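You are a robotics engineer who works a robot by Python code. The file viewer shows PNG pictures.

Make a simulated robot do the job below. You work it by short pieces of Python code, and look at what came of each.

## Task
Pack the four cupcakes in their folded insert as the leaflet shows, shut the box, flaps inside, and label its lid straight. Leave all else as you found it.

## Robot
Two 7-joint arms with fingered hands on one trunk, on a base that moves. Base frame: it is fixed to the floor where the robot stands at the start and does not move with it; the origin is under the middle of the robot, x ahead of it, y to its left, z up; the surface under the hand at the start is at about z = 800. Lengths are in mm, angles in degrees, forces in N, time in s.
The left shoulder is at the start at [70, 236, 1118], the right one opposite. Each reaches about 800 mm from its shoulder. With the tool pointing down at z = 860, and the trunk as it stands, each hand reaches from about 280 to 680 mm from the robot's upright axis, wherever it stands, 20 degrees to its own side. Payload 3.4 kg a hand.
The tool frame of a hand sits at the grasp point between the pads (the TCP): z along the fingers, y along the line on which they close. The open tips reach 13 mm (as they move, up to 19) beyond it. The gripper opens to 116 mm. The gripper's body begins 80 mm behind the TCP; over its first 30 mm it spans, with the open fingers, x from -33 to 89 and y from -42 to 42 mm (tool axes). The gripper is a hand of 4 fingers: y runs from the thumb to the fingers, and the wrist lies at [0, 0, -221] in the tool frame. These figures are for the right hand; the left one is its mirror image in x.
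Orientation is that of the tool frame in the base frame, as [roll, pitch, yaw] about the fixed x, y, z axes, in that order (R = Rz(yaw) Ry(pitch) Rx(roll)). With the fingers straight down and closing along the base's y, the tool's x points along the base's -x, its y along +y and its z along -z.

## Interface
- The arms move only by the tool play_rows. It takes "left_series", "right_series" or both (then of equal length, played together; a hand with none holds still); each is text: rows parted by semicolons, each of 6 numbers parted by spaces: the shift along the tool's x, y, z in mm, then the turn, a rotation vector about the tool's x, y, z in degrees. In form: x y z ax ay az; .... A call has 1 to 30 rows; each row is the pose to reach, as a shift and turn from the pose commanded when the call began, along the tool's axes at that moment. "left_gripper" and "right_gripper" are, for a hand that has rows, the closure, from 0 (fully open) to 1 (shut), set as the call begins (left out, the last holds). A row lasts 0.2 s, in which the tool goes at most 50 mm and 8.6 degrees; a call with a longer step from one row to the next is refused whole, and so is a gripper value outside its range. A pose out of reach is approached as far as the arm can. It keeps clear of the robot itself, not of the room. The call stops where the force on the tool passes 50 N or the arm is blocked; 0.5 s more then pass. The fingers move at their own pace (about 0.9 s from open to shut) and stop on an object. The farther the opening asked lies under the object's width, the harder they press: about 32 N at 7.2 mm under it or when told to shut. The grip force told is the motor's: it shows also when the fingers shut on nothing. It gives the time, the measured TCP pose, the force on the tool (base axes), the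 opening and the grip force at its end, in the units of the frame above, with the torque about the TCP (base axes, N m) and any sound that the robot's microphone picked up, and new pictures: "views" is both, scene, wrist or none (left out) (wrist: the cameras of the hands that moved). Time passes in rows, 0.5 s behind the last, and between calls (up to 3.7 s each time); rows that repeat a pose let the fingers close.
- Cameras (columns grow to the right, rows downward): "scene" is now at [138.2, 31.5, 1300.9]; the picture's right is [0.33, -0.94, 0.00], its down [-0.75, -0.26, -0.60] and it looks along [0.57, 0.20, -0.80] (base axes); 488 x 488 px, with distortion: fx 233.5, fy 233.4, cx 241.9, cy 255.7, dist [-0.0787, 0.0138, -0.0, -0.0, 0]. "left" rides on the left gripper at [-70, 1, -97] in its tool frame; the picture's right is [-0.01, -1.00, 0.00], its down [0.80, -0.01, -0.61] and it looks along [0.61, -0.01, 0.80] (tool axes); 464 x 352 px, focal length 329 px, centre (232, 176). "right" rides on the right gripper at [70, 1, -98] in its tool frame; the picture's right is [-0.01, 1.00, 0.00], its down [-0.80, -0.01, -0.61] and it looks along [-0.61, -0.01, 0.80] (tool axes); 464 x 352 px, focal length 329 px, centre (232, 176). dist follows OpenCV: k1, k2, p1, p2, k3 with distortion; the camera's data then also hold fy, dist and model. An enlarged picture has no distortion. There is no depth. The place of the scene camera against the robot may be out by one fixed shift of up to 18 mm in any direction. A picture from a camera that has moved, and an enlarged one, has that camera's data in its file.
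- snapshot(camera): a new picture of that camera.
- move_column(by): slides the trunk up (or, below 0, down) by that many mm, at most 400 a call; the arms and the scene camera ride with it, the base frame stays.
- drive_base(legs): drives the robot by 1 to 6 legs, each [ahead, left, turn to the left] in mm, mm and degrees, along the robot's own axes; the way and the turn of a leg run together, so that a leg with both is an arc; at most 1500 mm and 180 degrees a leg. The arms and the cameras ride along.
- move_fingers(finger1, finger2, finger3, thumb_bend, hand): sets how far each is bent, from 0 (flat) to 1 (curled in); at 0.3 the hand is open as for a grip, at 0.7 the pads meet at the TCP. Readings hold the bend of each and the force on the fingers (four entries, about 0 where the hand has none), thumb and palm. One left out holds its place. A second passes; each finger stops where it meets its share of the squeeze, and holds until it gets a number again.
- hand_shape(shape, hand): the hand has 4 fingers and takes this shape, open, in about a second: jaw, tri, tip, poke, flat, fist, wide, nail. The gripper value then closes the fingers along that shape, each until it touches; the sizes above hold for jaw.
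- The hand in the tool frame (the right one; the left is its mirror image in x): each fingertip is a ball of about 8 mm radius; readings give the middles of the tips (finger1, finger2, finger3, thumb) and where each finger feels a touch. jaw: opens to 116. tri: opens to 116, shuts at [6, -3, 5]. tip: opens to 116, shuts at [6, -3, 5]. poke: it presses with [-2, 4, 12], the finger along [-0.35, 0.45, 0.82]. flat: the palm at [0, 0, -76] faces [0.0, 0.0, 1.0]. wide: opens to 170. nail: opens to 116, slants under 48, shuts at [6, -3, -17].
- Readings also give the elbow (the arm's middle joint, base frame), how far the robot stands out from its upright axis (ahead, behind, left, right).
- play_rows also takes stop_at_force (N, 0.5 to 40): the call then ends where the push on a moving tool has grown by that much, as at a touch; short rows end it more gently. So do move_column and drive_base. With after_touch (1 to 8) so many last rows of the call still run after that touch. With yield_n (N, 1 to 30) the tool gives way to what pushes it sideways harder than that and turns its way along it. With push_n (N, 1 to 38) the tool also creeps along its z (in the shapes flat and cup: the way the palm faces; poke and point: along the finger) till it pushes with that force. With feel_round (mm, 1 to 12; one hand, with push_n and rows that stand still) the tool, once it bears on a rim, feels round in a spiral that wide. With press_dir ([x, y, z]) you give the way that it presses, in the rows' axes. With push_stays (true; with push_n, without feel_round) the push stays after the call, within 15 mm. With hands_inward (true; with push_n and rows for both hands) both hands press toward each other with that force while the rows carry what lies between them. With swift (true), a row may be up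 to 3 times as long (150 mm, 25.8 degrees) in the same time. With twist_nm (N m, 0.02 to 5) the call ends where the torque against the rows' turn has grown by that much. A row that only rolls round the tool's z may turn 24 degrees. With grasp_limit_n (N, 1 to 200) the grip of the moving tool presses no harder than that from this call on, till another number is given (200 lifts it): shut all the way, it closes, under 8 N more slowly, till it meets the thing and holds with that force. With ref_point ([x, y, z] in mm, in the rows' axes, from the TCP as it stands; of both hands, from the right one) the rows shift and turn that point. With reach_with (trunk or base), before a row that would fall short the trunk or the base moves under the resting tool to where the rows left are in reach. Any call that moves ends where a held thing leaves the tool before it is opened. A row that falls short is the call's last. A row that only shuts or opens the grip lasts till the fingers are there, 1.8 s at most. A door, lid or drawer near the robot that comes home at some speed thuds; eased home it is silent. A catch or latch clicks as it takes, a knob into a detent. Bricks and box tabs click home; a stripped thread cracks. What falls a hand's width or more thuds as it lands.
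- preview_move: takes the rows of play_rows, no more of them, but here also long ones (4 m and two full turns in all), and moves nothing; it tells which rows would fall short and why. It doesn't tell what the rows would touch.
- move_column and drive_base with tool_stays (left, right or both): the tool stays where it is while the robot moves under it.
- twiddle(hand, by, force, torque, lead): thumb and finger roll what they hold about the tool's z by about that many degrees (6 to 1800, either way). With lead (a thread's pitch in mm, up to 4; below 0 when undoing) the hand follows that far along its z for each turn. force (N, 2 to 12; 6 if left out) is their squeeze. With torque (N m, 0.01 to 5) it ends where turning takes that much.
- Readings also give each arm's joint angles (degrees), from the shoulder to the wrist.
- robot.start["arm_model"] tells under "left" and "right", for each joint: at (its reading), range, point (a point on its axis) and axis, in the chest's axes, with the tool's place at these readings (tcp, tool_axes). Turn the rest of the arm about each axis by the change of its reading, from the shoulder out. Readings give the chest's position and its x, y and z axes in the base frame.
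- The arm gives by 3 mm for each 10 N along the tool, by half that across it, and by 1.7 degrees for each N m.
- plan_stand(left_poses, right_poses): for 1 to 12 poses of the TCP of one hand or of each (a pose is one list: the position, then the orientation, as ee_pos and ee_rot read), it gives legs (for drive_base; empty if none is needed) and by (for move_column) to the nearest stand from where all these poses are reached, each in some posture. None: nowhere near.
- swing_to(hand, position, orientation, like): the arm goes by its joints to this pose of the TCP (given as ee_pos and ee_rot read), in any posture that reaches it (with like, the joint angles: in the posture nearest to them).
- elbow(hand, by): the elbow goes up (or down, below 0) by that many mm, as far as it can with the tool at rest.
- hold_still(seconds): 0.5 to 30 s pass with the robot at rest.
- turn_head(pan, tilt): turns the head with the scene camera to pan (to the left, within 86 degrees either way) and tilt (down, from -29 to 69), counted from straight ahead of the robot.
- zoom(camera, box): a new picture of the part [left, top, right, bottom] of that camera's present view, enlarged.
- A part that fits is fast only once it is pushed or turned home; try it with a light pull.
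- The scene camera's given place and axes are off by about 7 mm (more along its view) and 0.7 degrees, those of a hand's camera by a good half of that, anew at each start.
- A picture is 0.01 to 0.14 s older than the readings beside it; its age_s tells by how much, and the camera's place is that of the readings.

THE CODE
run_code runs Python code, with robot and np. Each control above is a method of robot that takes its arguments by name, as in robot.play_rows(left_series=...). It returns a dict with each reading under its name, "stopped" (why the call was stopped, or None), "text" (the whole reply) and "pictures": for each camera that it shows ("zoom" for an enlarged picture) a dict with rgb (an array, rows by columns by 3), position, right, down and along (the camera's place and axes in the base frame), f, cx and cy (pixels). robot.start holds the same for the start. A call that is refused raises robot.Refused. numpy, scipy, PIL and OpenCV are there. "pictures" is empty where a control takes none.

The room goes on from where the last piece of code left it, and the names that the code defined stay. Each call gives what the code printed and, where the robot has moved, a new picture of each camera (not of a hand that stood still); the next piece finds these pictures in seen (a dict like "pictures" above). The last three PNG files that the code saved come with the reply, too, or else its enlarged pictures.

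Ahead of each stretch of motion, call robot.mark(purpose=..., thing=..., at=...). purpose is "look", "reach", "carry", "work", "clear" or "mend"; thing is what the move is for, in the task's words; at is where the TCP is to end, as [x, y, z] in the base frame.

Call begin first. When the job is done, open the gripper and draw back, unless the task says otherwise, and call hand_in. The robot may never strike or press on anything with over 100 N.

Request:
begin()

```text
The code runs in /workdir/runs/start0.
time_s: 0.0
left_ee_pos: [336.0, 364.6, 966.6]
left_ee_rot: [-180.0, -0.1, -180.0]
left_contact_force: [-0.2, -0.7, 0.1]
left_moment: [0.01, -0.02, -0.02]
left_finger_gap: 116.0
left_grasp_force: 0.0
left_shape: jaw
left_bend: [0.3, 0.3, 0.3, 0.3]
left_finger forces: [0.0, 0.0, 0.1, 0.0, 0.1, 0.1]
left_fingertips: [[-19.6, 65.9, 5.3], [19.3, 66.2, 4.6], [18.7, -66.5, 6.0], [-19.1, -66.2, 4.9]]
left_joint angles: [-0.9, 75.0, 21.9, 129.3, 91.0, -115.5, 126.4]
left_elbow: [96.9, 503.0, 1054.6]
right_ee_pos: [474.5, 13.5, 998.6]
right_ee_rot: [-179.9, 0.0, 180.0]
right_contact_force: [-0.4, 0.6, -0.7]
right_moment: [0.0, 0.0, 0.02]
right_finger_gap: 115.9
right_grasp_force: 0.0
right_shape: jaw
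right_bend: [0.3, 0.3, 0.3, 0.3]
right_finger forces: [0.0, 0.1, 0.0, 0.0, 0.0, 0.0]
right_fingertips: [[18.8, 65.7, 4.7], [-19.3, 65.9, 5.2], [-18.5, -66.0, 4.1], [19.2, -66.2, 4.6]]
right_joint angles: [83.0, 5.6, -61.7, 78.9, 76.6, -115.3, -21.5]
right_elbow: [344.1, -237.6, 1096.8]
trunk travel left (down, up): [-625.0, 315.0]
robot x, y, heading: [0.8, 1.3, 0.1]
stands out: [520.0, 263.0, 577.0, 307.0]
chest position: [1.9, 0.3, 1117.2]
chest axes: [[1.0, 0.0, -0.0024], [0.0, 1.0, -0.0015], [0.0024, 0.0015, 1.0]]
head pan, tilt: [19.2, 52.9]
at 0 s; pictures: scene, right, left
```

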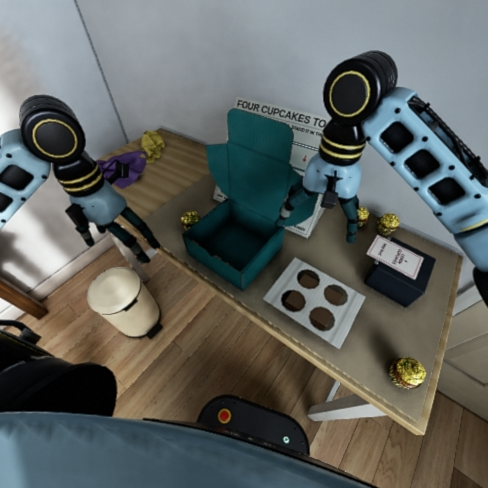

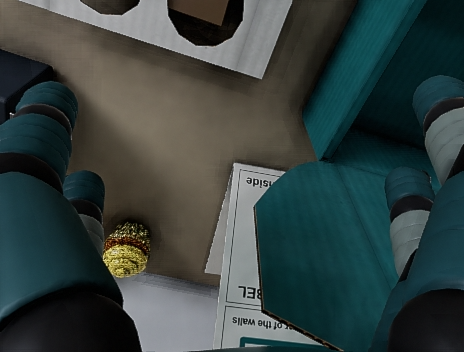

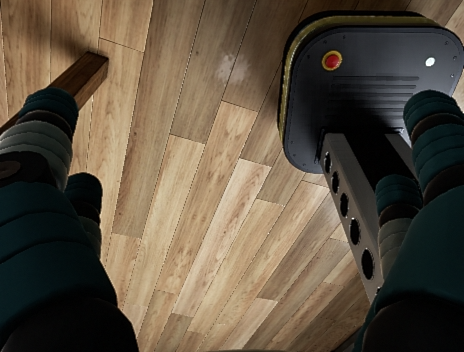

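```python
from PIL import Image
import cv2, os
print(robot.start.keys())
print(robot.start["arm_model"])
def sv(p,name,scale=1):
    im=Image.fromarray(p['rgb'])
    if scale!=1: im=im.resize((int(im.width*scale),int(im.height*scale)),Image.LANCZOS)
    im.save(name)
z=robot.zoom(camera='scene',box=[200,85,350,235]); print(z['text']); Z1=z['pictures']['zoom']; print({k:v for k,v in Z1.items() if k!='rgb'}, Z1['rgb'].shape)
z=robot.zoom(camera='scene',box=[250,230,380,360]); Z2=z['pictures']['zoom']
z=robot.zoom(camera='scene',box=[340,190,460,310]); Z3=z['pictures']['zoom']
```

```text
dict_keys(['stopped', 'text', 'time_s', 'left_ee_pos', 'left_ee_rot', 'left_contact_force', 'left_moment', 'left_finger_gap', 'left_grasp_force', 'left_shape', 'left_bend', 'left_finger forces', 'left_fingertips', 'left_joint angles', 'left_elbow', 'right_ee_pos', 'right_ee_rot', 'right_contact_force', 'right_moment', 'right_finger_gap', 'right_grasp_force', 'right_shape', 'right_bend', 'right_finger forces', 'right_fingertips', 'right_joint angles', 'right_elbow', 'trunk travel left (down, up)', 'robot x, y, heading', 'stands out', 'chest position', 'chest axes', 'head pan, tilt', 'pictures', 'arm_model'])
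{'left': {'at': [-0.93, 74.95, 21.85, 129.27, 91.0, -115.48, 126.44], 'range': [[-66.0, 170.0], [-23.0, 147.0], [-147.0, 147.0], [2.0, 144.0], [-164.0, 164.0], [-115.0, 115.0], [-172.0, 172.0]], 'point': [[67.3, 167.5, 0.5], [67.3, 234.4, 0.6], [67.0, 313.7, -20.6], [93.1, 501.4, -60.1], [180.3, 472.4, -17.6], [329.8, 361.6, 71.6], [330.1, 361.7, 16.6]], 'axis': [[0.0, -1.0, -0.0015], [0.9999, 0.0, -0.0138], [0.0036, -0.9661, 0.2581], [0.3598, -0.2396, -0.9017], [-0.7246, 0.5371, -0.4318], [-0.594, -0.8045, -0.0039], [-0.0037, -0.0021, 1.0]], 'slides': [False, False, False, False, False, False, False], 'tcp': [330.7, 362.1, -149.9], 'tool_axes': [[-1.0, -0.0001, -0.0037], [-0.0001, 1.0, 0.0021], [0.0037, 0.0021, -1.0]]}, 'right': {'at': [82.97, 5.56, -61.73, 78.91, 76.61, -115.28, -21.47], 'range': [[-66.0, 170.0], [-23.0, 147.0], [-147.0, 147.0], [2.0, 144.0], [-164.0, 164.0], [-115.0, 115.0], [-172.0, 172.0]], 'point': [[67.3, -170.9, 0.0], [67.3, -237.8, -0.1], [148.4, -245.7, -9.9], [341.6, -239.1, -19.6], [400.6, -165.0, 16.3], [468.5, 8.6, 104.9], [468.7, 8.6, 49.9]], 'axis': [[0.0, -1.0, -0.0015], [-0.12, 0.0015, -0.9928], [0.9881, -0.0967, -0.1195], [0.0601, -0.4727, 0.8791], [0.329, 0.8409, 0.4297], [0.9307, -0.3657, 0.0031], [0.004, 0.0015, -1.0]], 'slides': [False, False, False, False, False, False, False], 'tcp': [469.4, 8.9, -116.5], 'tool_axes': [[-1.0, -0.0003, -0.004], [-0.0003, 1.0, 0.0015], [0.004, 0.0015, -1.0]]}}
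3.05 times; it has an f, cx and cy of its own
{'position': array([ 138.2,   31.5, 1300.9]), 'right': array([ 3.283e-01, -9.446e-01,  6.000e-04]), 'down': array([-0.7549, -0.2628, -0.6009]), 'along': array([ 0.5678,  0.1968, -0.7993]), 'f': 711.1, 'cx': 136.0, 'cy': 551.1, 'age_s': 0.025} (488, 488, 3)
at 0 s; pictures: 002_zoom.png, 003_zoom.png, 004_zoom.png
```

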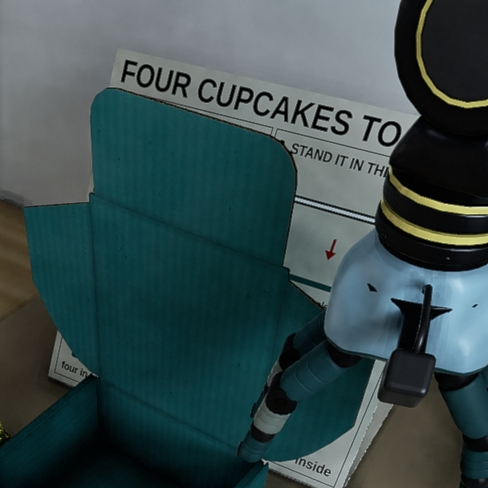

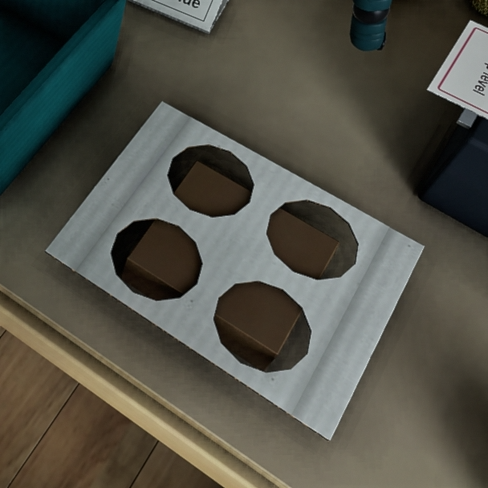

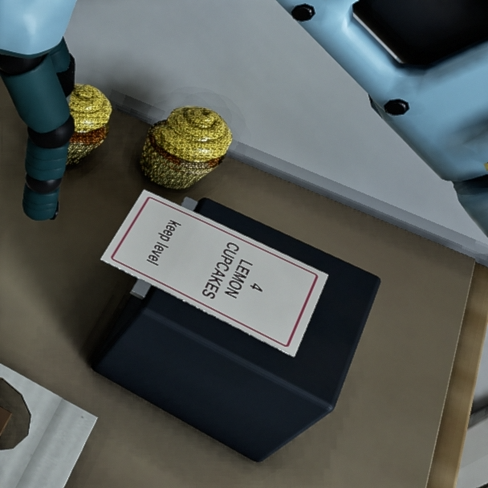

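```python
z=robot.zoom(camera='scene',box=[165,175,305,315]); Z4=z['pictures']['zoom']
z=robot.zoom(camera='right',box=[150,120,382,352]); Z5=z['pictures']['zoom']
z=robot.zoom(camera='scene',box=[130,60,488,450]); Z6=z['pictures']['zoom']
print({k:v for k,v in Z5.items() if k!='rgb'})
for c in robot.start['pictures']: print(c,{k:v for k,v in robot.start['pictures'][c].items() if k!='rgb'})
```

```text
{'position': array([ 403.6,   13.6, 1097. ]), 'right': array([ 0.0079,  1.    , -0.0022]), 'down': array([ 0.7956, -0.005 ,  0.6058]), 'along': array([ 0.6058, -0.0065, -0.7956]), 'f': 499.1, 'cx': 180.4, 'cy': 85.0, 'age_s': 0.028}
scene {'position': array([ 138.2,   31.5, 1300.9]), 'right': array([ 3.283e-01, -9.446e-01,  6.000e-04]), 'down': array([-0.7549, -0.2628, -0.6009]), 'along': array([ 0.5678,  0.1968, -0.7993]), 'f': 233.5, 'cx': 241.9, 'cy': 255.7, 'fy': 233.4, 'dist': array([-0.0787,  0.0138, -0.    , -0.    ,  0.    ]), 'model': 'radial', 'age_s': 0.025}
right {'position': array([ 403.6,   13.6, 1097. ]), 'right': array([ 0.0079,  1.    , -0.0022]), 'down': array([ 0.7956, -0.005 ,  0.6058]), 'along': array([ 0.6058, -0.0065, -0.7956]), 'f': 329.0, 'cx': 232.0, 'cy': 176.0, 'age_s': 0.028}
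left {'position': array([ 406.1,  365.8, 1063.9]), 'right': array([ 9.8e-03, -1.0e+00, -1.0e-04]), 'down': array([-0.794 , -0.0078,  0.6079]), 'along': array([-0.6079, -0.0058, -0.794 ]), 'f': 329.0, 'cx': 232.0, 'cy': 176.0, 'age_s': 0.048}
at 0 s; pictures: 005_zoom.png, 006_zoom.png, 007_zoom.png
```

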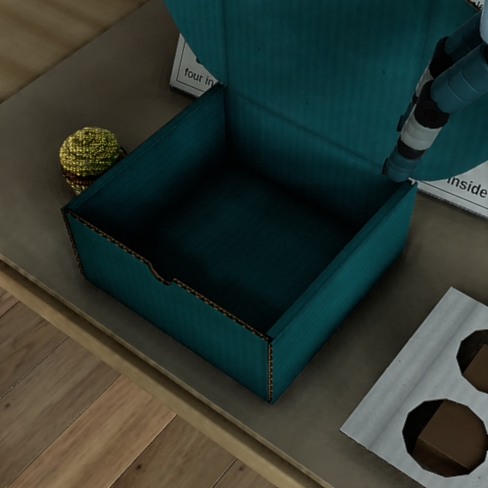

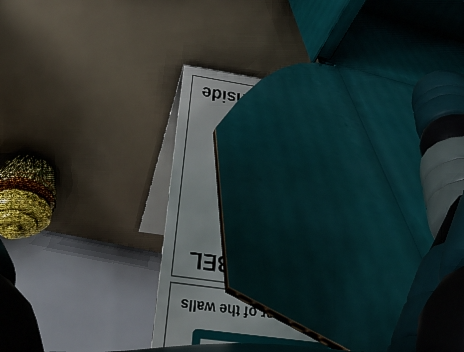

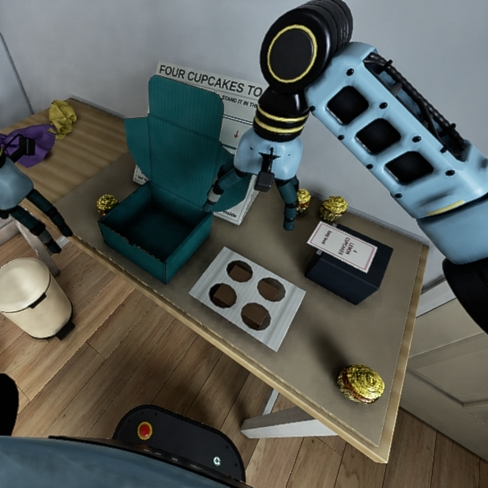

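```python
np.set_printoptions(precision=1,suppress=True,linewidth=150)
from scipy.spatial.transform import Rotation as Rot
def ray(p,u,v):
    x=(u-p['cx'])/p['f']; y=(v-p['cy'])/p.get('fy',p['f'])
    if 'dist' in p and p['dist'] is not None:
        K=np.array([[p['f'],0,p['cx']],[0,p.get('fy',p['f']),p['cy']],[0,0,1]])
        x,y=cv2.undistortPoints(np.array([[[u,v]]],float),K,np.array(p['dist'],float))[0,0]
    d=x*np.array(p['right'])+y*np.array(p['down'])+np.array(p['along'])
    return np.array(p['position'],float),d/np.linalg.norm(d)
def onz(p,u,v,z):
    o,d=ray(p,u,v); return o+d*(z-o[2])/d[2]
def proj(p,X):
    X=np.array(X,float)-np.array(p['position'])
    zc=X@np.array(p['along']); x=X@np.array(p['right'])/zc; y=X@np.array(p['down'])/zc
    if 'dist' in p and p['dist'] is not None:
        k=p['dist']; r2=x*x+y*y; s=1+k[0]*r2+k[1]*r2*r2; x=x*s;y=y*s
    return np.array([p['cx']+p['f']*x,p['cy']+p.get('fy',p['f'])*y])
def tri(*obs):
    A=np.zeros((3,3));b=np.zeros(3);R=[]
    for p,u,v in obs:
        o,d=ray(p,u,v);M=np.eye(3)-np.outer(d,d);A+=M;b+=M@o;R.append((o,M))
    X=np.linalg.solve(A,b)
    return X,np.array([np.linalg.norm(M@(X-o)) for o,M in R])
S0=robot.start['pictures']['scene'];R0=robot.start['pictures']['right']
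print('insert corner far-left',tri((Z2,162,101),(R0,261,79)))
print('leaflet corner',tri((Z2,210,32),(R0,234,162)))
print('box back right top',tri((Z4,415,181),(R0,319,161)))
for n,(u,v) in dict(frontR_bot=(272,402),frontL_bot=(82,276),backR_bot=(405,250)).items(): print(n,onz(Z4,u,v,800))
for z in (860,865,870,875,880):
  print(z,[onz(Z4,u,v,z) for (u,v) in [(270,339),(63,209),(222,83),(415,181)]])
for z in (820,830,840):
  print(z,[onz(Z2,u,v,z) for (u,v) in [(162,101),(424,246),(331,439),(45,251)]])
print('table',[onz(Z6,u,v,800) for (u,v) in [(386,462),(429,246),(72,236)]])
print('cup',[onz(S0,u,v,830) for (u,v) in [(190,220),(361,216),(388,225),(407,373)]])
for z in (860,870,880):
  print('label',z,[onz(Z3,u,v,z) for (u,v) in [(144,190),(329,275),(295,356),(101,259)]])
print('disp',[onz(Z3,u,v,800) for (u,v) in [(93,368),(259,461)]])
```

```text
insert corner far-left (array([491.9,  27. , 859.7]), array([7.1, 7.1]))
leaflet corner (array([574.7,   6.5, 847.2]), array([7.4, 7.4]))
box back right top (array([520. ,  64.2, 923.5]), array([4.5, 4.5]))
frontR_bot [394.8 117.7 800. ]
frontL_bot [451.1 295.3 800. ]
backR_bot [560.5  61.2 800. ]
860 [array([407.4, 123.7, 860. ]), array([465. , 305.7, 860. ]), array([637.5, 246.4, 860. ]), array([578.7,  66.1, 860. ])]
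865 [array([404.4, 122.6, 865. ]), array([461.3, 302.6, 865. ]), array([631.9, 243.9, 865. ]), array([573.7,  65.7, 865. ])]
870 [array([401.3, 121.6, 870. ]), array([457.6, 299.4, 870. ]), array([626.2, 241.5, 870. ]), array([568.7,  65.3, 870. ])]
875 [array([398.3, 120.5, 875. ]), array([453.9, 296.3, 875. ]), array([620.5, 239.1, 875. ]), array([563.7,  64.9, 875. ])]
880 [array([395.2, 119.5, 880. ]), array([450.2, 293.2, 880. ]), array([614.9, 236.6, 880. ]), array([558.8,  64.5, 880. ])]
820 [array([520.6,  19.3, 820. ]), array([ 461.9, -160.3,  820. ]), array([ 322.1, -114.5,  820. ]), array([379.7,  65.6, 820. ])]
830 [array([512.7,  19.5, 830. ]), array([ 455.2, -156.3,  830. ]), array([ 318.3, -111.4,  830. ]), array([374.6,  64.9, 830. ])]
840 [array([504.7,  19.8, 840. ]), array([ 448.5, -152.3,  840. ]), array([ 314.5, -108.4,  840. ]), array([369.6,  64.2, 840. ])]
table [array([ 221.9, -286. ,  800. ]), array([ 698.8, -444.5,  800. ]), array([444.3, 380.2, 800. ])]
cup [array([544.9, 330.2, 830. ]), array([ 728.5, -138.3,  830. ]), array([ 717.6, -216.6,  830. ]), array([ 311.4, -242.6,  830. ])]
label 860 [array([ 630.6, -171.8,  860. ]), array([ 591.5, -284.4,  860. ]), array([ 517.4, -256.7,  860. ]), array([ 556.6, -144.4,  860. ])]
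label 870 [array([ 619.5, -167.2,  870. ]), array([ 581.2, -277.2,  870. ]), array([ 508.8, -250.2,  870. ]), array([ 547.1, -140.4,  870. ])]
label 880 [array([ 608.3, -162.5,  880. ]), array([ 570.9, -270.1,  880. ]), array([ 500.2, -243.6,  880. ]), array([ 537.6, -136.4,  880. ])]
disp [array([ 513.4, -164.9,  800. ]), array([ 477. , -265.8,  800. ])]
at 0 s; pictures: none, as the robot has not moved
```

```python
def pose(r,h):
    return np.array(r[h+'_ee_pos'],float),Rot.from_euler('xyz',r[h+'_ee_rot'],degrees=True).as_matrix()
def tips(r,h):
    p,R=pose(r,h); return [p+R@np.array(t) for t in r[h+'_fingertips']]
def annot(p,pts,name,scale=2):
    im=cv2.resize(p['rgb'],None,fx=scale,fy=scale,interpolation=cv2.INTER_CUBIC)
    for X in pts:
        u,v=proj(p,X); cv2.circle(im,(int(round((u+.5)*scale)),int(round((v+.5)*scale))),3,(255,0,0),-1)
    Image.fromarray(im).save(name)
st=robot.start
ZA=robot.zoom(camera='scene',box=[270,160,370,260])['pictures']['zoom']
ZB=robot.zoom(camera='scene',box=[70,180,170,280])['pictures']['zoom']
ZC=robot.zoom(camera='scene',box=[255,90,345,180])['pictures']['zoom']
annot(ZA,tips(st,'right'),'a.png');annot(ZB,tips(st,'left'),'b.png');sv(ZC,'c.png',2)
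print('leaf bottom R',onz(Z2,210,32,800),'L',onz(Z4,170,87,800))
print([proj(ZA,t) for t in tips(st,'right')]);print([proj(ZB,t) for t in tips(st,'left')])
```

```text
leaf bottom R [616.7  -3.7 800. ] L [683.6 320.6 800. ]
[array([ 16.1, 296.1]), array([ 38.3, 236.4]), array([363.9, 309.1]), array([357. , 377.7])]
[array([135.2, 221.9]), array([ 70.6, 282. ]), array([337.6, 364.2]), array([388.3, 295.5])]
at 0 s; pictures: a.png, b.png, c.png
```

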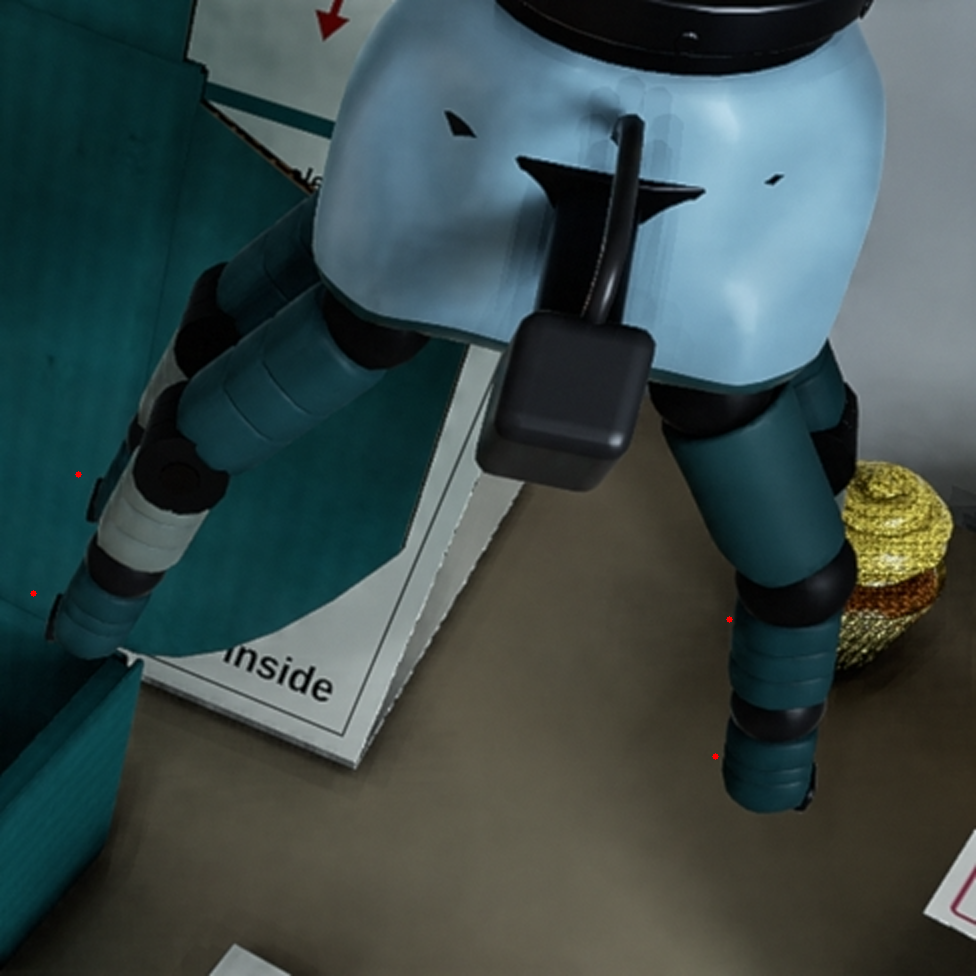

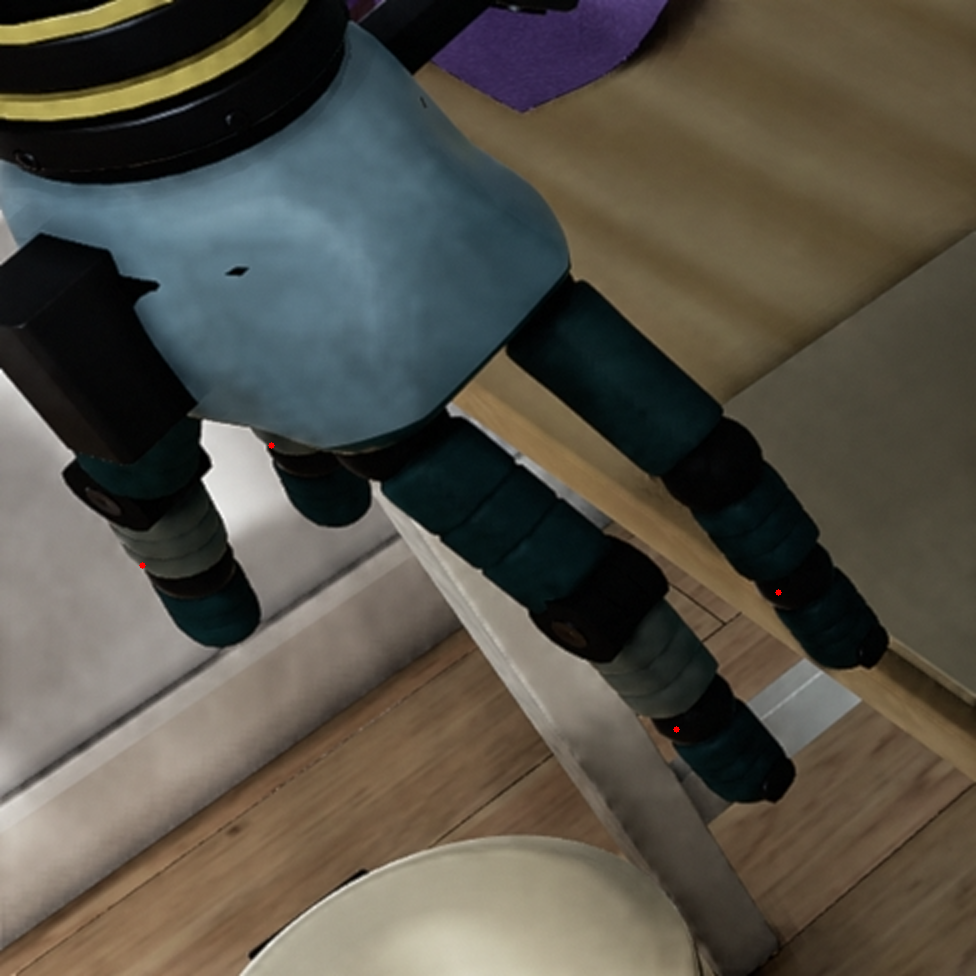

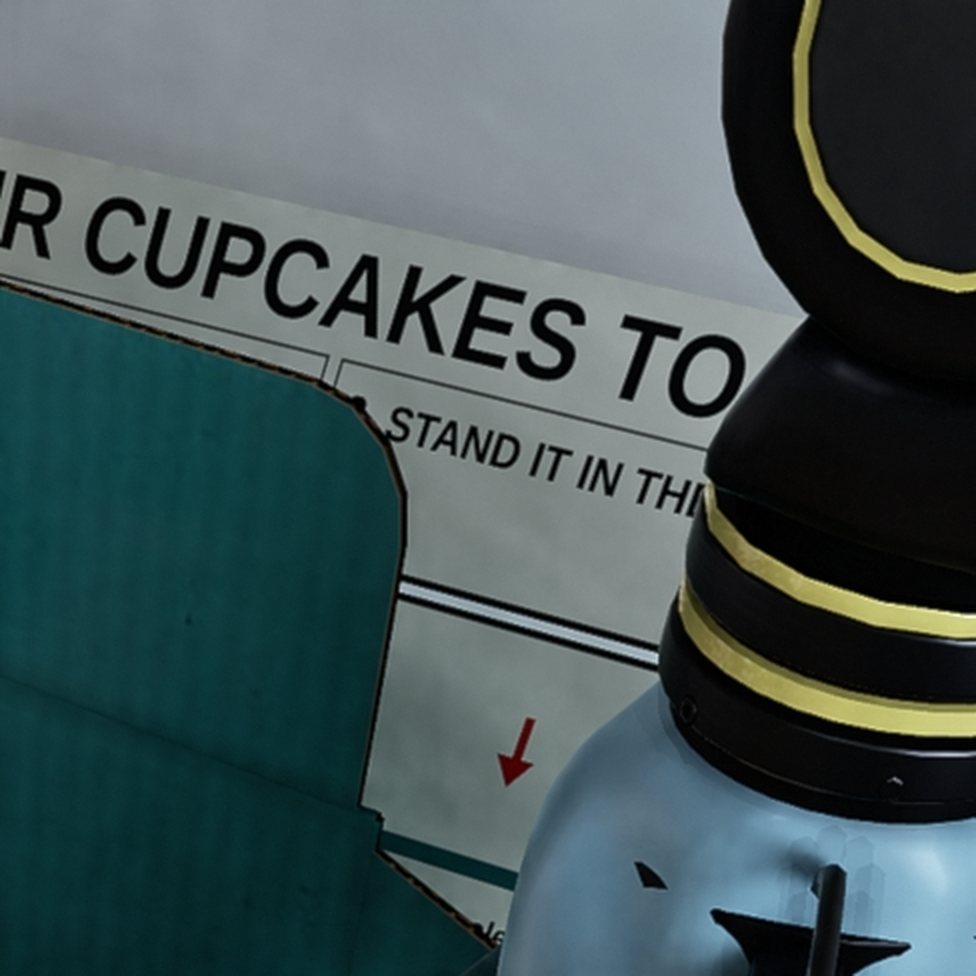

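```python
from scipy.optimize import least_squares
def corr(p,c):
    q=dict(p); B=np.array([p['right'],p['down'],p['along']]).T
    q['position']=np.array(p['position'])+B@c[:3]
    B2=B@Rot.from_rotvec(np.radians(c[3:6])).as_matrix()
    q['right'],q['down'],q['along']=B2.T
    return q
tr=tips(st,'right');tl=tips(st,'left')
obsS=[(ZA,tr[0],(95/2,617/2)),(ZA,tr[3],(768/2,770/2)),(ZB,tl[0],(325/2,482/2)),(ZB,tl[1],(216/2,603/2)),(ZB,tl[2],(742/2,760/2)),(ZB,tl[3],(838/2,626/2))]
pairs=[((Z2,162,101),(R0,261,79)),((Z2,210,32),(R0,234,162)),((Z4,415,181),(R0,319,161)),((ZA,405/2,547/2),(Z5,214,133))]
def res(c):
    r=[]
    for p,X,uv in obsS: r+=list((proj(corr(p,c),X)-uv)/3)
    for a,b in pairs:
        X,e=tri((corr(a[0],c),a[1],a[2]),b); r.append(e.sum()/3)
    r+=list(c[:3]/12)+list(c[3:]/0.5)
    return r
s=least_squares(res,np.zeros(6)+.01);CS=s.x;print(CS,np.array(res(CS)))
print(corr(S0,CS)['position']-S0['position'])
for a,b in pairs: print(tri((corr(a[0],CS),a[1],a[2]),b))
c=lambda p:corr(p,CS)
for n,(u,v) in dict(frontR_bot=(272,402),frontL_bot=(82,276),backR_bot=(405,250)).items(): print(n,onz(c(Z4),u,v,800))
for z in (875,880):
  print(z,[onz(c(Z4),u,v,z) for (u,v) in [(270,339),(63,209),(222,83),(415,181)]])
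print('leaf bottom R',onz(c(Z2),210,32,800),onz(R0,234,162,800),'L',onz(c(Z4),170,87,800))
```

```text
[-11.   -3.5  -2.4   0.2  -0.2   0.5] [-1.  -0.   0.9  0.6  1.4 -0.1 -1.2 -0.1  0.1  0.3  0.2 -0.4  0.6  0.9  0.3  0.5 -0.9 -0.3 -0.2  0.4 -0.4  1. ]
[-2.3 10.8  4. ]
(array([496.7,  33.7, 852.4]), array([0.8, 0.8]))
(array([585.1,  12.3, 835.7]), array([1.3, 1.3]))
(array([539.3,  75.1, 901.9]), array([0.4, 0.4]))
(array([505.5,  22.1, 986.3]), array([0.7, 0.7]))
frontR_bot [396.1 132.4 800. ]
frontL_bot [454.9 312.4 800. ]
backR_bot [562.9  74.4 800. ]
875 [array([400. , 134.8, 875. ]), array([458.4, 313.4, 875. ]), array([627. , 254.2, 875. ]), array([566.8,  77.6, 875. ])]
880 [array([396.9, 133.7, 880. ]), array([454.7, 310.3, 880. ]), array([621.3, 251.7, 880. ]), array([561.8,  77.2, 880. ])]
leaf bottom R [618.7   8.7 800. ] [610.4  13.5 800. ] L [691.1 337.  800. ]
at 0 s; pictures: none, as the robot has not moved
```

```python
def onplane(p,u,v,P0,n):
    o,d=ray(p,u,v); return o+d*((np.array(P0)-o)@n)/(d@n)
LR=np.array([615,11,800.]);LL=np.array([691,337,800.]);e=(LL-LR)/np.linalg.norm(LL-LR)
TL=onplane(c(Z1),118,49,LL,e);print('leaflet top left',TL,np.linalg.norm(TL-LL))
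HR=np.array([562,77,880.]);HL=np.array([621,252,880.]);e2=(HL-HR)/np.linalg.norm(HL-HR);print(np.degrees(np.arctan2(e2[1],e2[0])))
for n,(u,v),P in [('lid top L',(90,192),HL),('lid top R',(288,269),HR),('tuck L',(92,100),HL),('tuck R',(296,165),HR)]:
    print(n,onplane(c(Z1),u,v,P,e2))
print('floor leg',onz(c(S0),310,415,0),'base front',onz(c(S0),225,396,150),onz(c(S0),300,425,150),'bin',onz(c(S0),150,333,0),onz(c(S0),114,290,300))
print('table',[onz(c(Z6),u,v,800) for (u,v) in [(386,462),(429,246),(72,236)]])
```

```text
leaflet top left [ 840.5  302.1 1066.6] 307.6408197667992
71.36883352118407
lid top L [ 629.3  249.2 1044.2]
lid top R [ 538.7   84.9 1065. ]
tuck L [ 636.5  246.8 1103.8]
tuck R [ 526.7   88.9 1130.2]
floor leg [ 273.4 -242.2    0. ] base front [212.9 155.2 150. ] [ 209.3 -176.6  150. ] bin [376.6 689.8   0. ] [447.5 831.6 300. ]
table [array([ 218.6, -272. ,  800. ]), array([ 695. , -432.7,  800. ]), array([449., 399., 800.])]
at 0 s; pictures: none, as the robot has not moved
```

```python
from scipy.spatial.transform import Slerp
from scipy.interpolate import CubicSpline, PchipInterpolator
RD=np.diag([-1.,1,-1])
def Rx(a): return Rot.from_euler('x',a,degrees=True).as_matrix()
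def Ry(a): return Rot.from_euler('y',a,degrees=True).as_matrix()
def Rz(a): return Rot.from_euler('z',a,degrees=True).as_matrix()
def ori(yaw,tilt=0,side=0,spin=0): return Rz(yaw)@Ry(-tilt)@Rx(side)@RD@Rz(spin)
def eul(R): return list(Rot.from_matrix(R).as_euler('xyz',degrees=True))
last=st
CMD={h:pose(st,h) for h in ('left','right')}
def ang(Ra,Rb): return np.degrees(Rot.from_matrix(Ra.T@Rb).magnitude())
def traj(h,wps,v=35,w=7,n=None,ease=True,start=None):
    """smooth poses from the commanded pose through the waypoints"""
    p0,R0_=start or CMD[h]
    P=[p0]+[np.array(a[0],float) for a in wps]; Rs=[R0_]
    for a in wps: Rs.append(Rs[-1] if a[1] is None else a[1])
    d=[max(np.linalg.norm(P[i+1]-P[i])/v,ang(Rs[i],Rs[i+1])/w,1e-3) for i in range(len(wps))]
    t=np.r_[0,np.cumsum(d)]
    f=PchipInterpolator(t,np.array(P)); sl=Slerp(t,Rot.from_matrix(np.array(Rs)))
    N=n or max(1,int(np.ceil(t[-1]*(1.2 if ease else 1))))
    while True:
        s=np.arange(1,N+1)/N
        if ease: s=s-0.6*np.sin(2*np.pi*s)/(2*np.pi)*0.6
        T=np.clip(s*t[-1],0,t[-1]); out=[(f(x),sl(x).as_matrix()) for x in T]
        al=[(p0,R0_)]+out
        if n or all(np.linalg.norm(al[i+1][0]-al[i][0])<49 and ang(al[i][1],al[i+1][1])<8.4 for i in range(N)): return out
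        N+=1
def rows(h,poses):
    p0,R0_=CMD[h]
    return '; '.join(' '.join('%.2f'%x for x in np.r_[R0_.T@(p-p0),np.degrees(Rot.from_matrix(R0_.T@R).as_rotvec())]) for p,R in poses)
def show(r,hs=('left','right')):
    print('t',r['time_s'],'stopped:',r['stopped'])
    for h in hs:
        print(' ',h,'pos',r[h+'_ee_pos'],'rot',r[h+'_ee_rot'],'F',r[h+'_contact_force'],'M',r[h+'_moment'],'gap',r[h+'_finger_gap'],'grip',r[h+'_grasp_force'],'ff',r[h+'_finger forces'],'\n    q',r[h+'_joint angles'],'elbow',r[h+'_elbow'])
    known=set(st.keys())
    for k in r:
        if k not in known: print('  *',k,r[k])
def play(L=None,R=None,lg=None,rg=None,quiet=False,**kw):
    global last
    a={}
    if L and R:
        n=max(len(L),len(R)); L=L+[L[-1]]*(n-len(L)); R=R+[R[-1]]*(n-len(R))
    if L: a['left_series']=rows('left',L)
    if R: a['right_series']=rows('right',R)
    if lg is not None: a['left_gripper']=lg
    if rg is not None: a['right_gripper']=rg
    r=robot.play_rows(**a,**kw); last=r
    for h,T in (('left',L),('right',R)):
        if T:
            m=pose(r,h)
            if r['stopped'] or any(k in kw for k in('push_n','yield_n')) or np.linalg.norm(m[0]-T[-1][0])>8: CMD[h]=m
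            else: CMD[h]=T[-1]
    if not quiet: show(r,[h for h,T in (('left',L),('right',R)) if T])
    return r
def prev(L=None,R=None):
    a={}
    if L and R:
        n=max(len(L),len(R)); L=L+[L[-1]]*(n-len(L)); R=R+[R[-1]]*(n-len(R))
    if L: a['left_series']=rows('left',L)
    if R: a['right_series']=rows('right',R)
    print(robot.preview_move(**a)['text'])
def sync(r):
    global last
    last=r
    for h in ('left','right'): CMD[h]=pose(r,h)
def zm(cam,box): return robot.zoom(camera=cam,box=list(box))['pictures']['zoom']
T=traj('right',[((478,-55,1022),ori(18,10)),((535,-100,1060),ori(50,30))])
print(len(T));prev(R=T)
ZD=zm('scene',[170,290,440,488]);ZE=zm('scene',[60,200,260,400])
print(onz(c(ZB),770/2,960/2,0))
```

```text
10
every row is in reach
right fingertips at the last pose, as now bent (base frame): [[474.0, -71.0, 1047.0], [495.0, -46.0, 1066.0], [596.0, -131.0, 1066.0], [575.0, -156.0, 1047.0]]
[676.3 892.6   0. ]
at 0 s; pictures: scene, 012_zoom.png, 013_zoom.png
```

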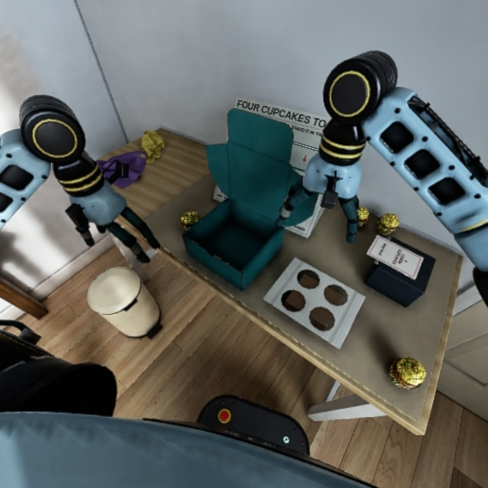

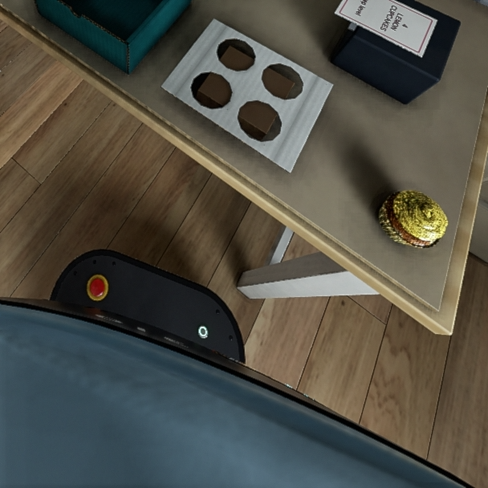

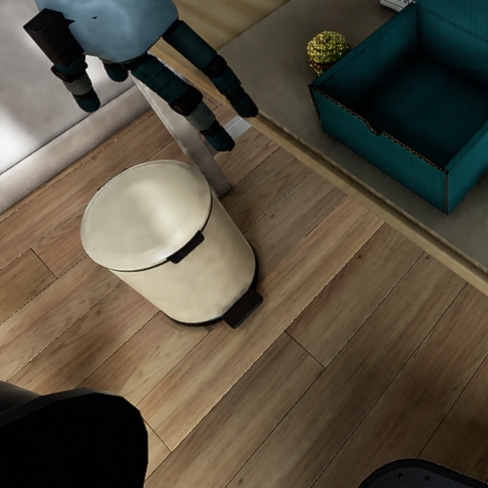

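```python
robot.mark(purpose='look',thing='leaflet',at=[535,-100,1060])
r=play(R=T,views='both')
R1=r['pictures']['right'];S1=r['pictures']['scene']
Image.fromarray(np.rot90(R1['rgb'],2)).resize((928,704),Image.LANCZOS).save('a.png')
```

```text
t 3.4 stopped: None
  right pos [532.2, -102.8, 1061.2] rot [180.0, 30.1, -130.1] F [0.3, -0.4, -0.2] M [0.0, -0.02, 0.0] gap 115.9 grip 0.1 ff [0.1, 0.0, 0.0, 0.1, 0.0, 0.0] 
    q [86.7, 42.4, -61.2, 100.0, 88.4, -86.7, -83.1] elbow [287.1, -401.9, 1116.3]
  * right joints allow a turn about the tool's z of [250.0, -80.0]
at 3 s; pictures: scene, right, a.png
```

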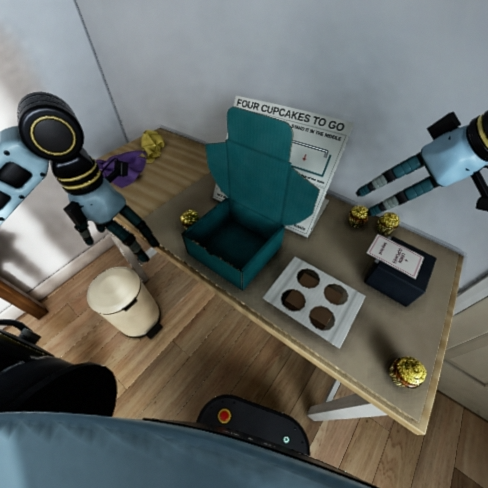

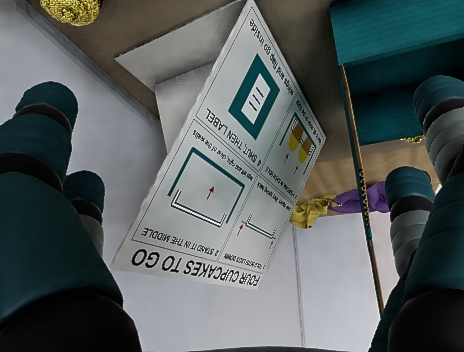

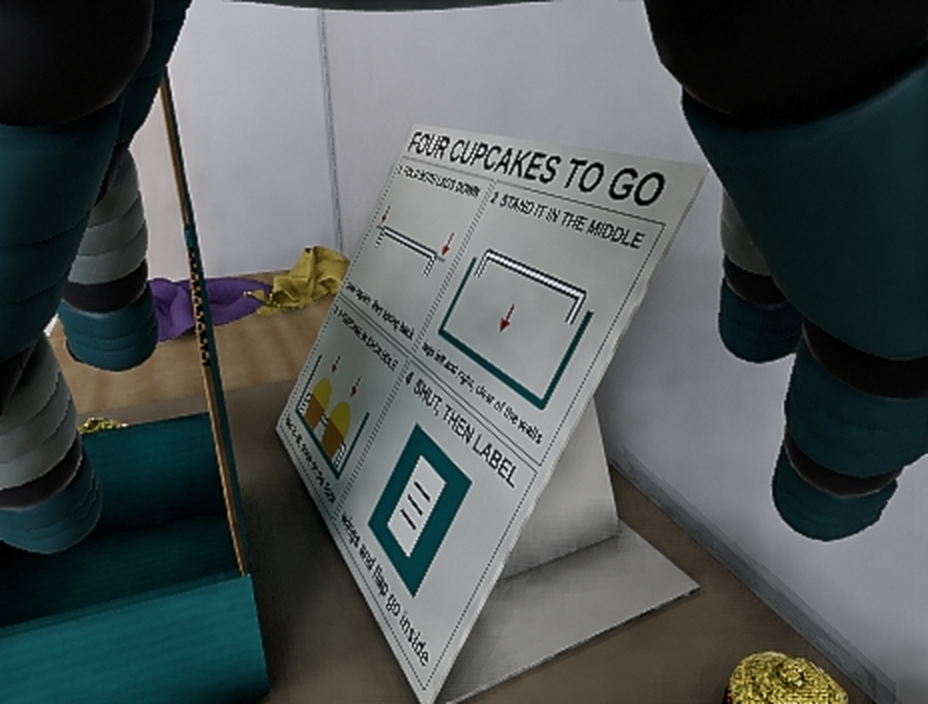

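```python
src=np.float32([[463-414/2,351-125/2],[463-703/2,351-165/2],[463-428/2,351-712/2],[463-276/2,351-432/2]])
W,H=1200,1100
Hm=cv2.getPerspectiveTransform(np.float32([[0,0],[W,0],[W,H],[0,H]]),src)
out=np.zeros((H,W,3),np.uint8)
for (x0,y0,x1,y1) in [(0,0,600,630),(600,0,1200,630),(0,630,600,1100),(600,630,1200,1100)]:
    cs=cv2.perspectiveTransform(np.float32([[[x0,y0],[x1,y0],[x1,y1],[x0,y1]]]),Hm)[0]
    b=[max(0,cs[:,0].min()-3),max(0,cs[:,1].min()-3),min(464,cs[:,0].max()+3),min(352,cs[:,1].max()+3)]
    Z=zm('right',[int(x) for x in b])
    A=np.array([[Z['f']/329,0,Z['cx']-232*Z['f']/329],[0,Z['f']/329,Z['cy']-176*Z['f']/329],[0,0,1]])
    w=cv2.warpPerspective(Z['rgb'],A@Hm,(W,H),flags=cv2.INTER_CUBIC|cv2.WARP_INVERSE_MAP)
    out[y0:y1,x0:x1]=w[y0:y1,x0:x1]
Image.fromarray(out).save('a.png')
ZF=zm('scene',[195,90,355,250]);sv(ZF,'b.png',2)
```

```text
at 3 s; pictures: a.png, b.png
```

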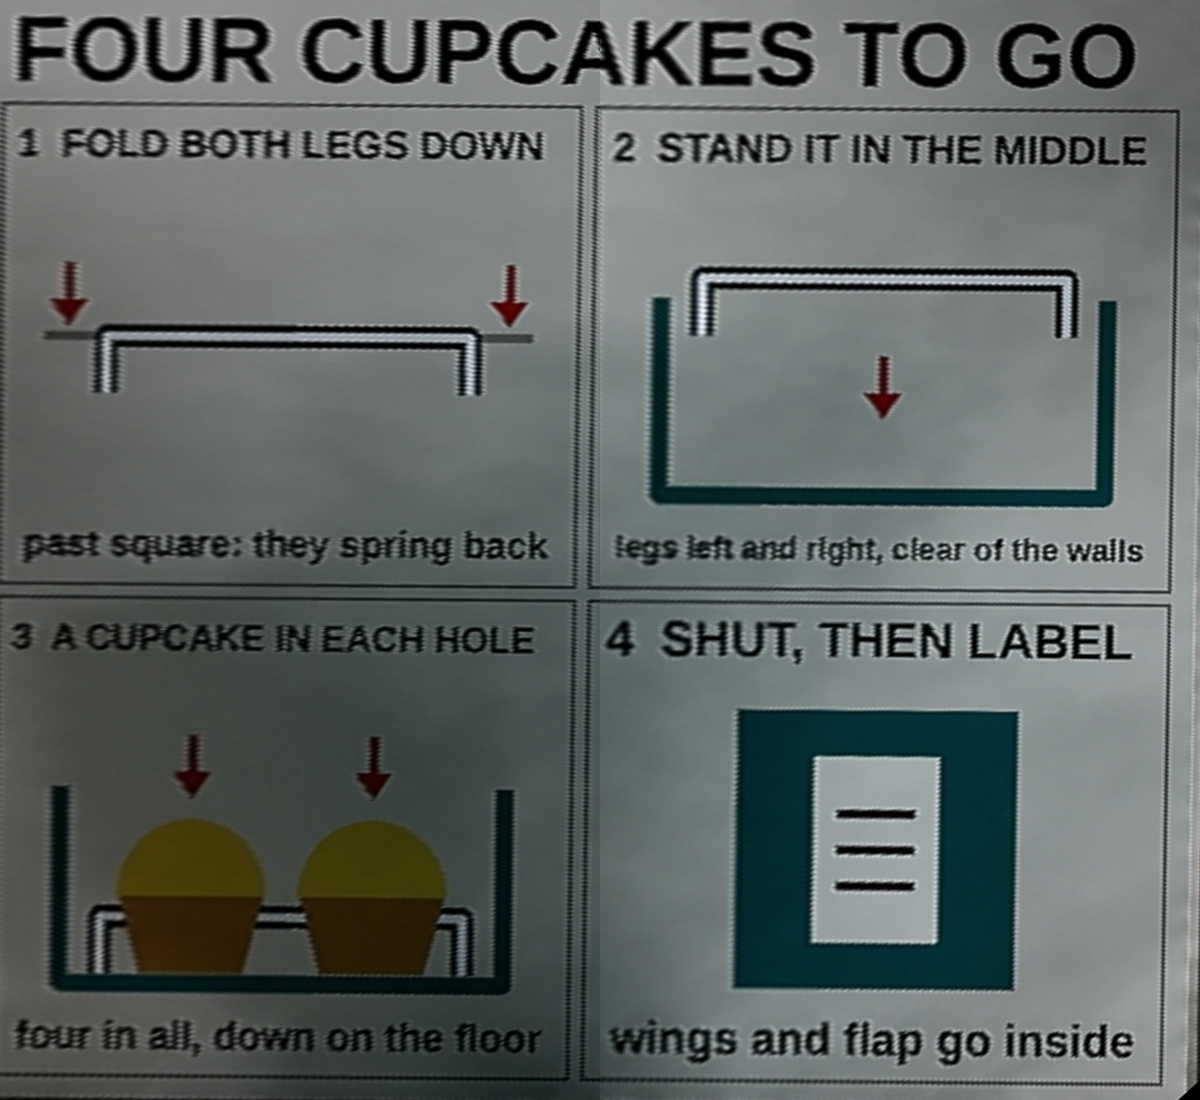

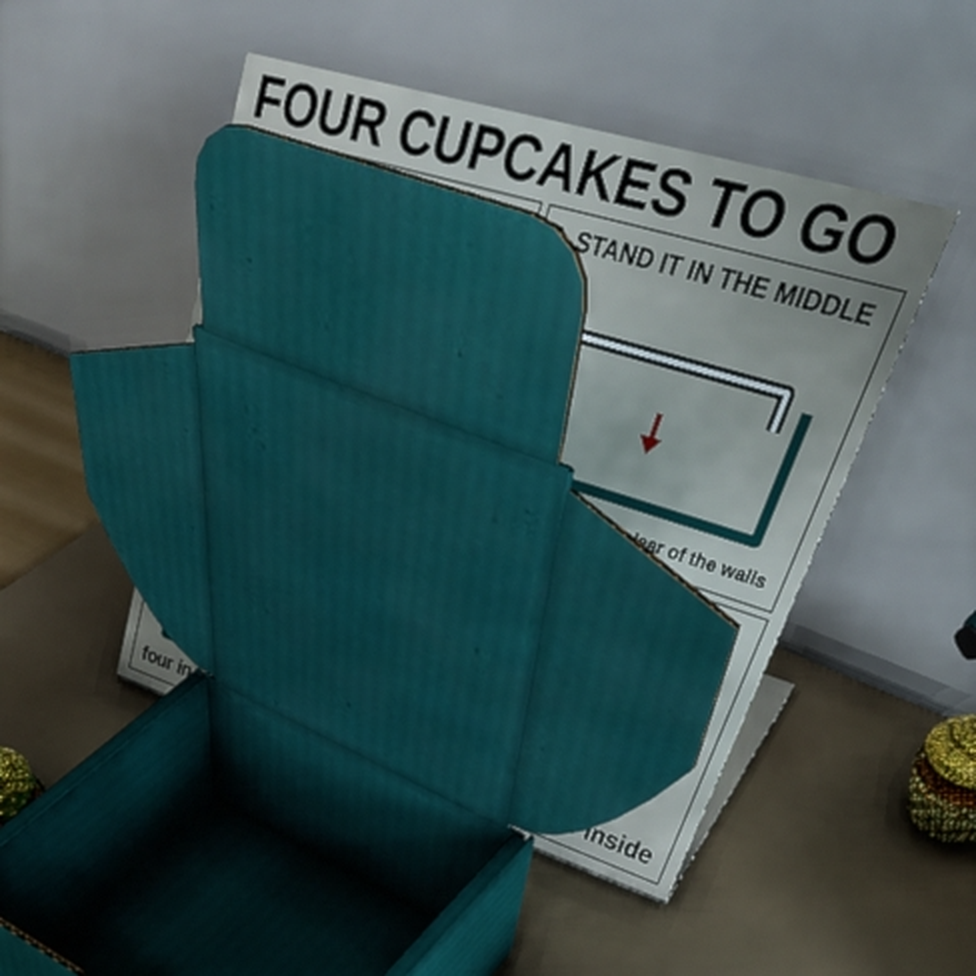

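```python
A_c12=zm('scene',[335,185,415,265]);A_c3=zm('scene',[370,335,450,415]);A_c4=zm('scene',[155,180,235,260]);A_ins=zm('scene',[258,248,372,362])
A_box=zm('scene',[175,185,295,305]);A_lab=zm('scene',[355,225,445,315])
def mosaic(ps,name,cols=2,scale=1):
    ims=[cv2.resize(p['rgb'],None,fx=scale,fy=scale,interpolation=cv2.INTER_CUBIC) for p in ps]
    h=max(i.shape[0] for i in ims);w=max(i.shape[1] for i in ims);rws=(len(ims)+cols-1)//cols
    o=np.zeros((rws*h,cols*w,3),np.uint8)
    for k,i in enumerate(ims): o[k//cols*h:k//cols*h+i.shape[0],k%cols*w:k%cols*w+i.shape[1]]=i
    Image.fromarray(o).save(name)
def br(p,name,scale=2,g=0.7):
    im=cv2.resize(p['rgb'],None,fx=scale,fy=scale,interpolation=cv2.INTER_CUBIC)
    Image.fromarray((255*(im/255.)**g).astype(np.uint8)).save(name)
mosaic([A_c12,A_c3,A_c4,A_lab],'a.png');br(A_ins,'b.png');br(A_box,'c.png',g=0.55)
```

```text
at 3 s; pictures: a.png, b.png, c.png
```

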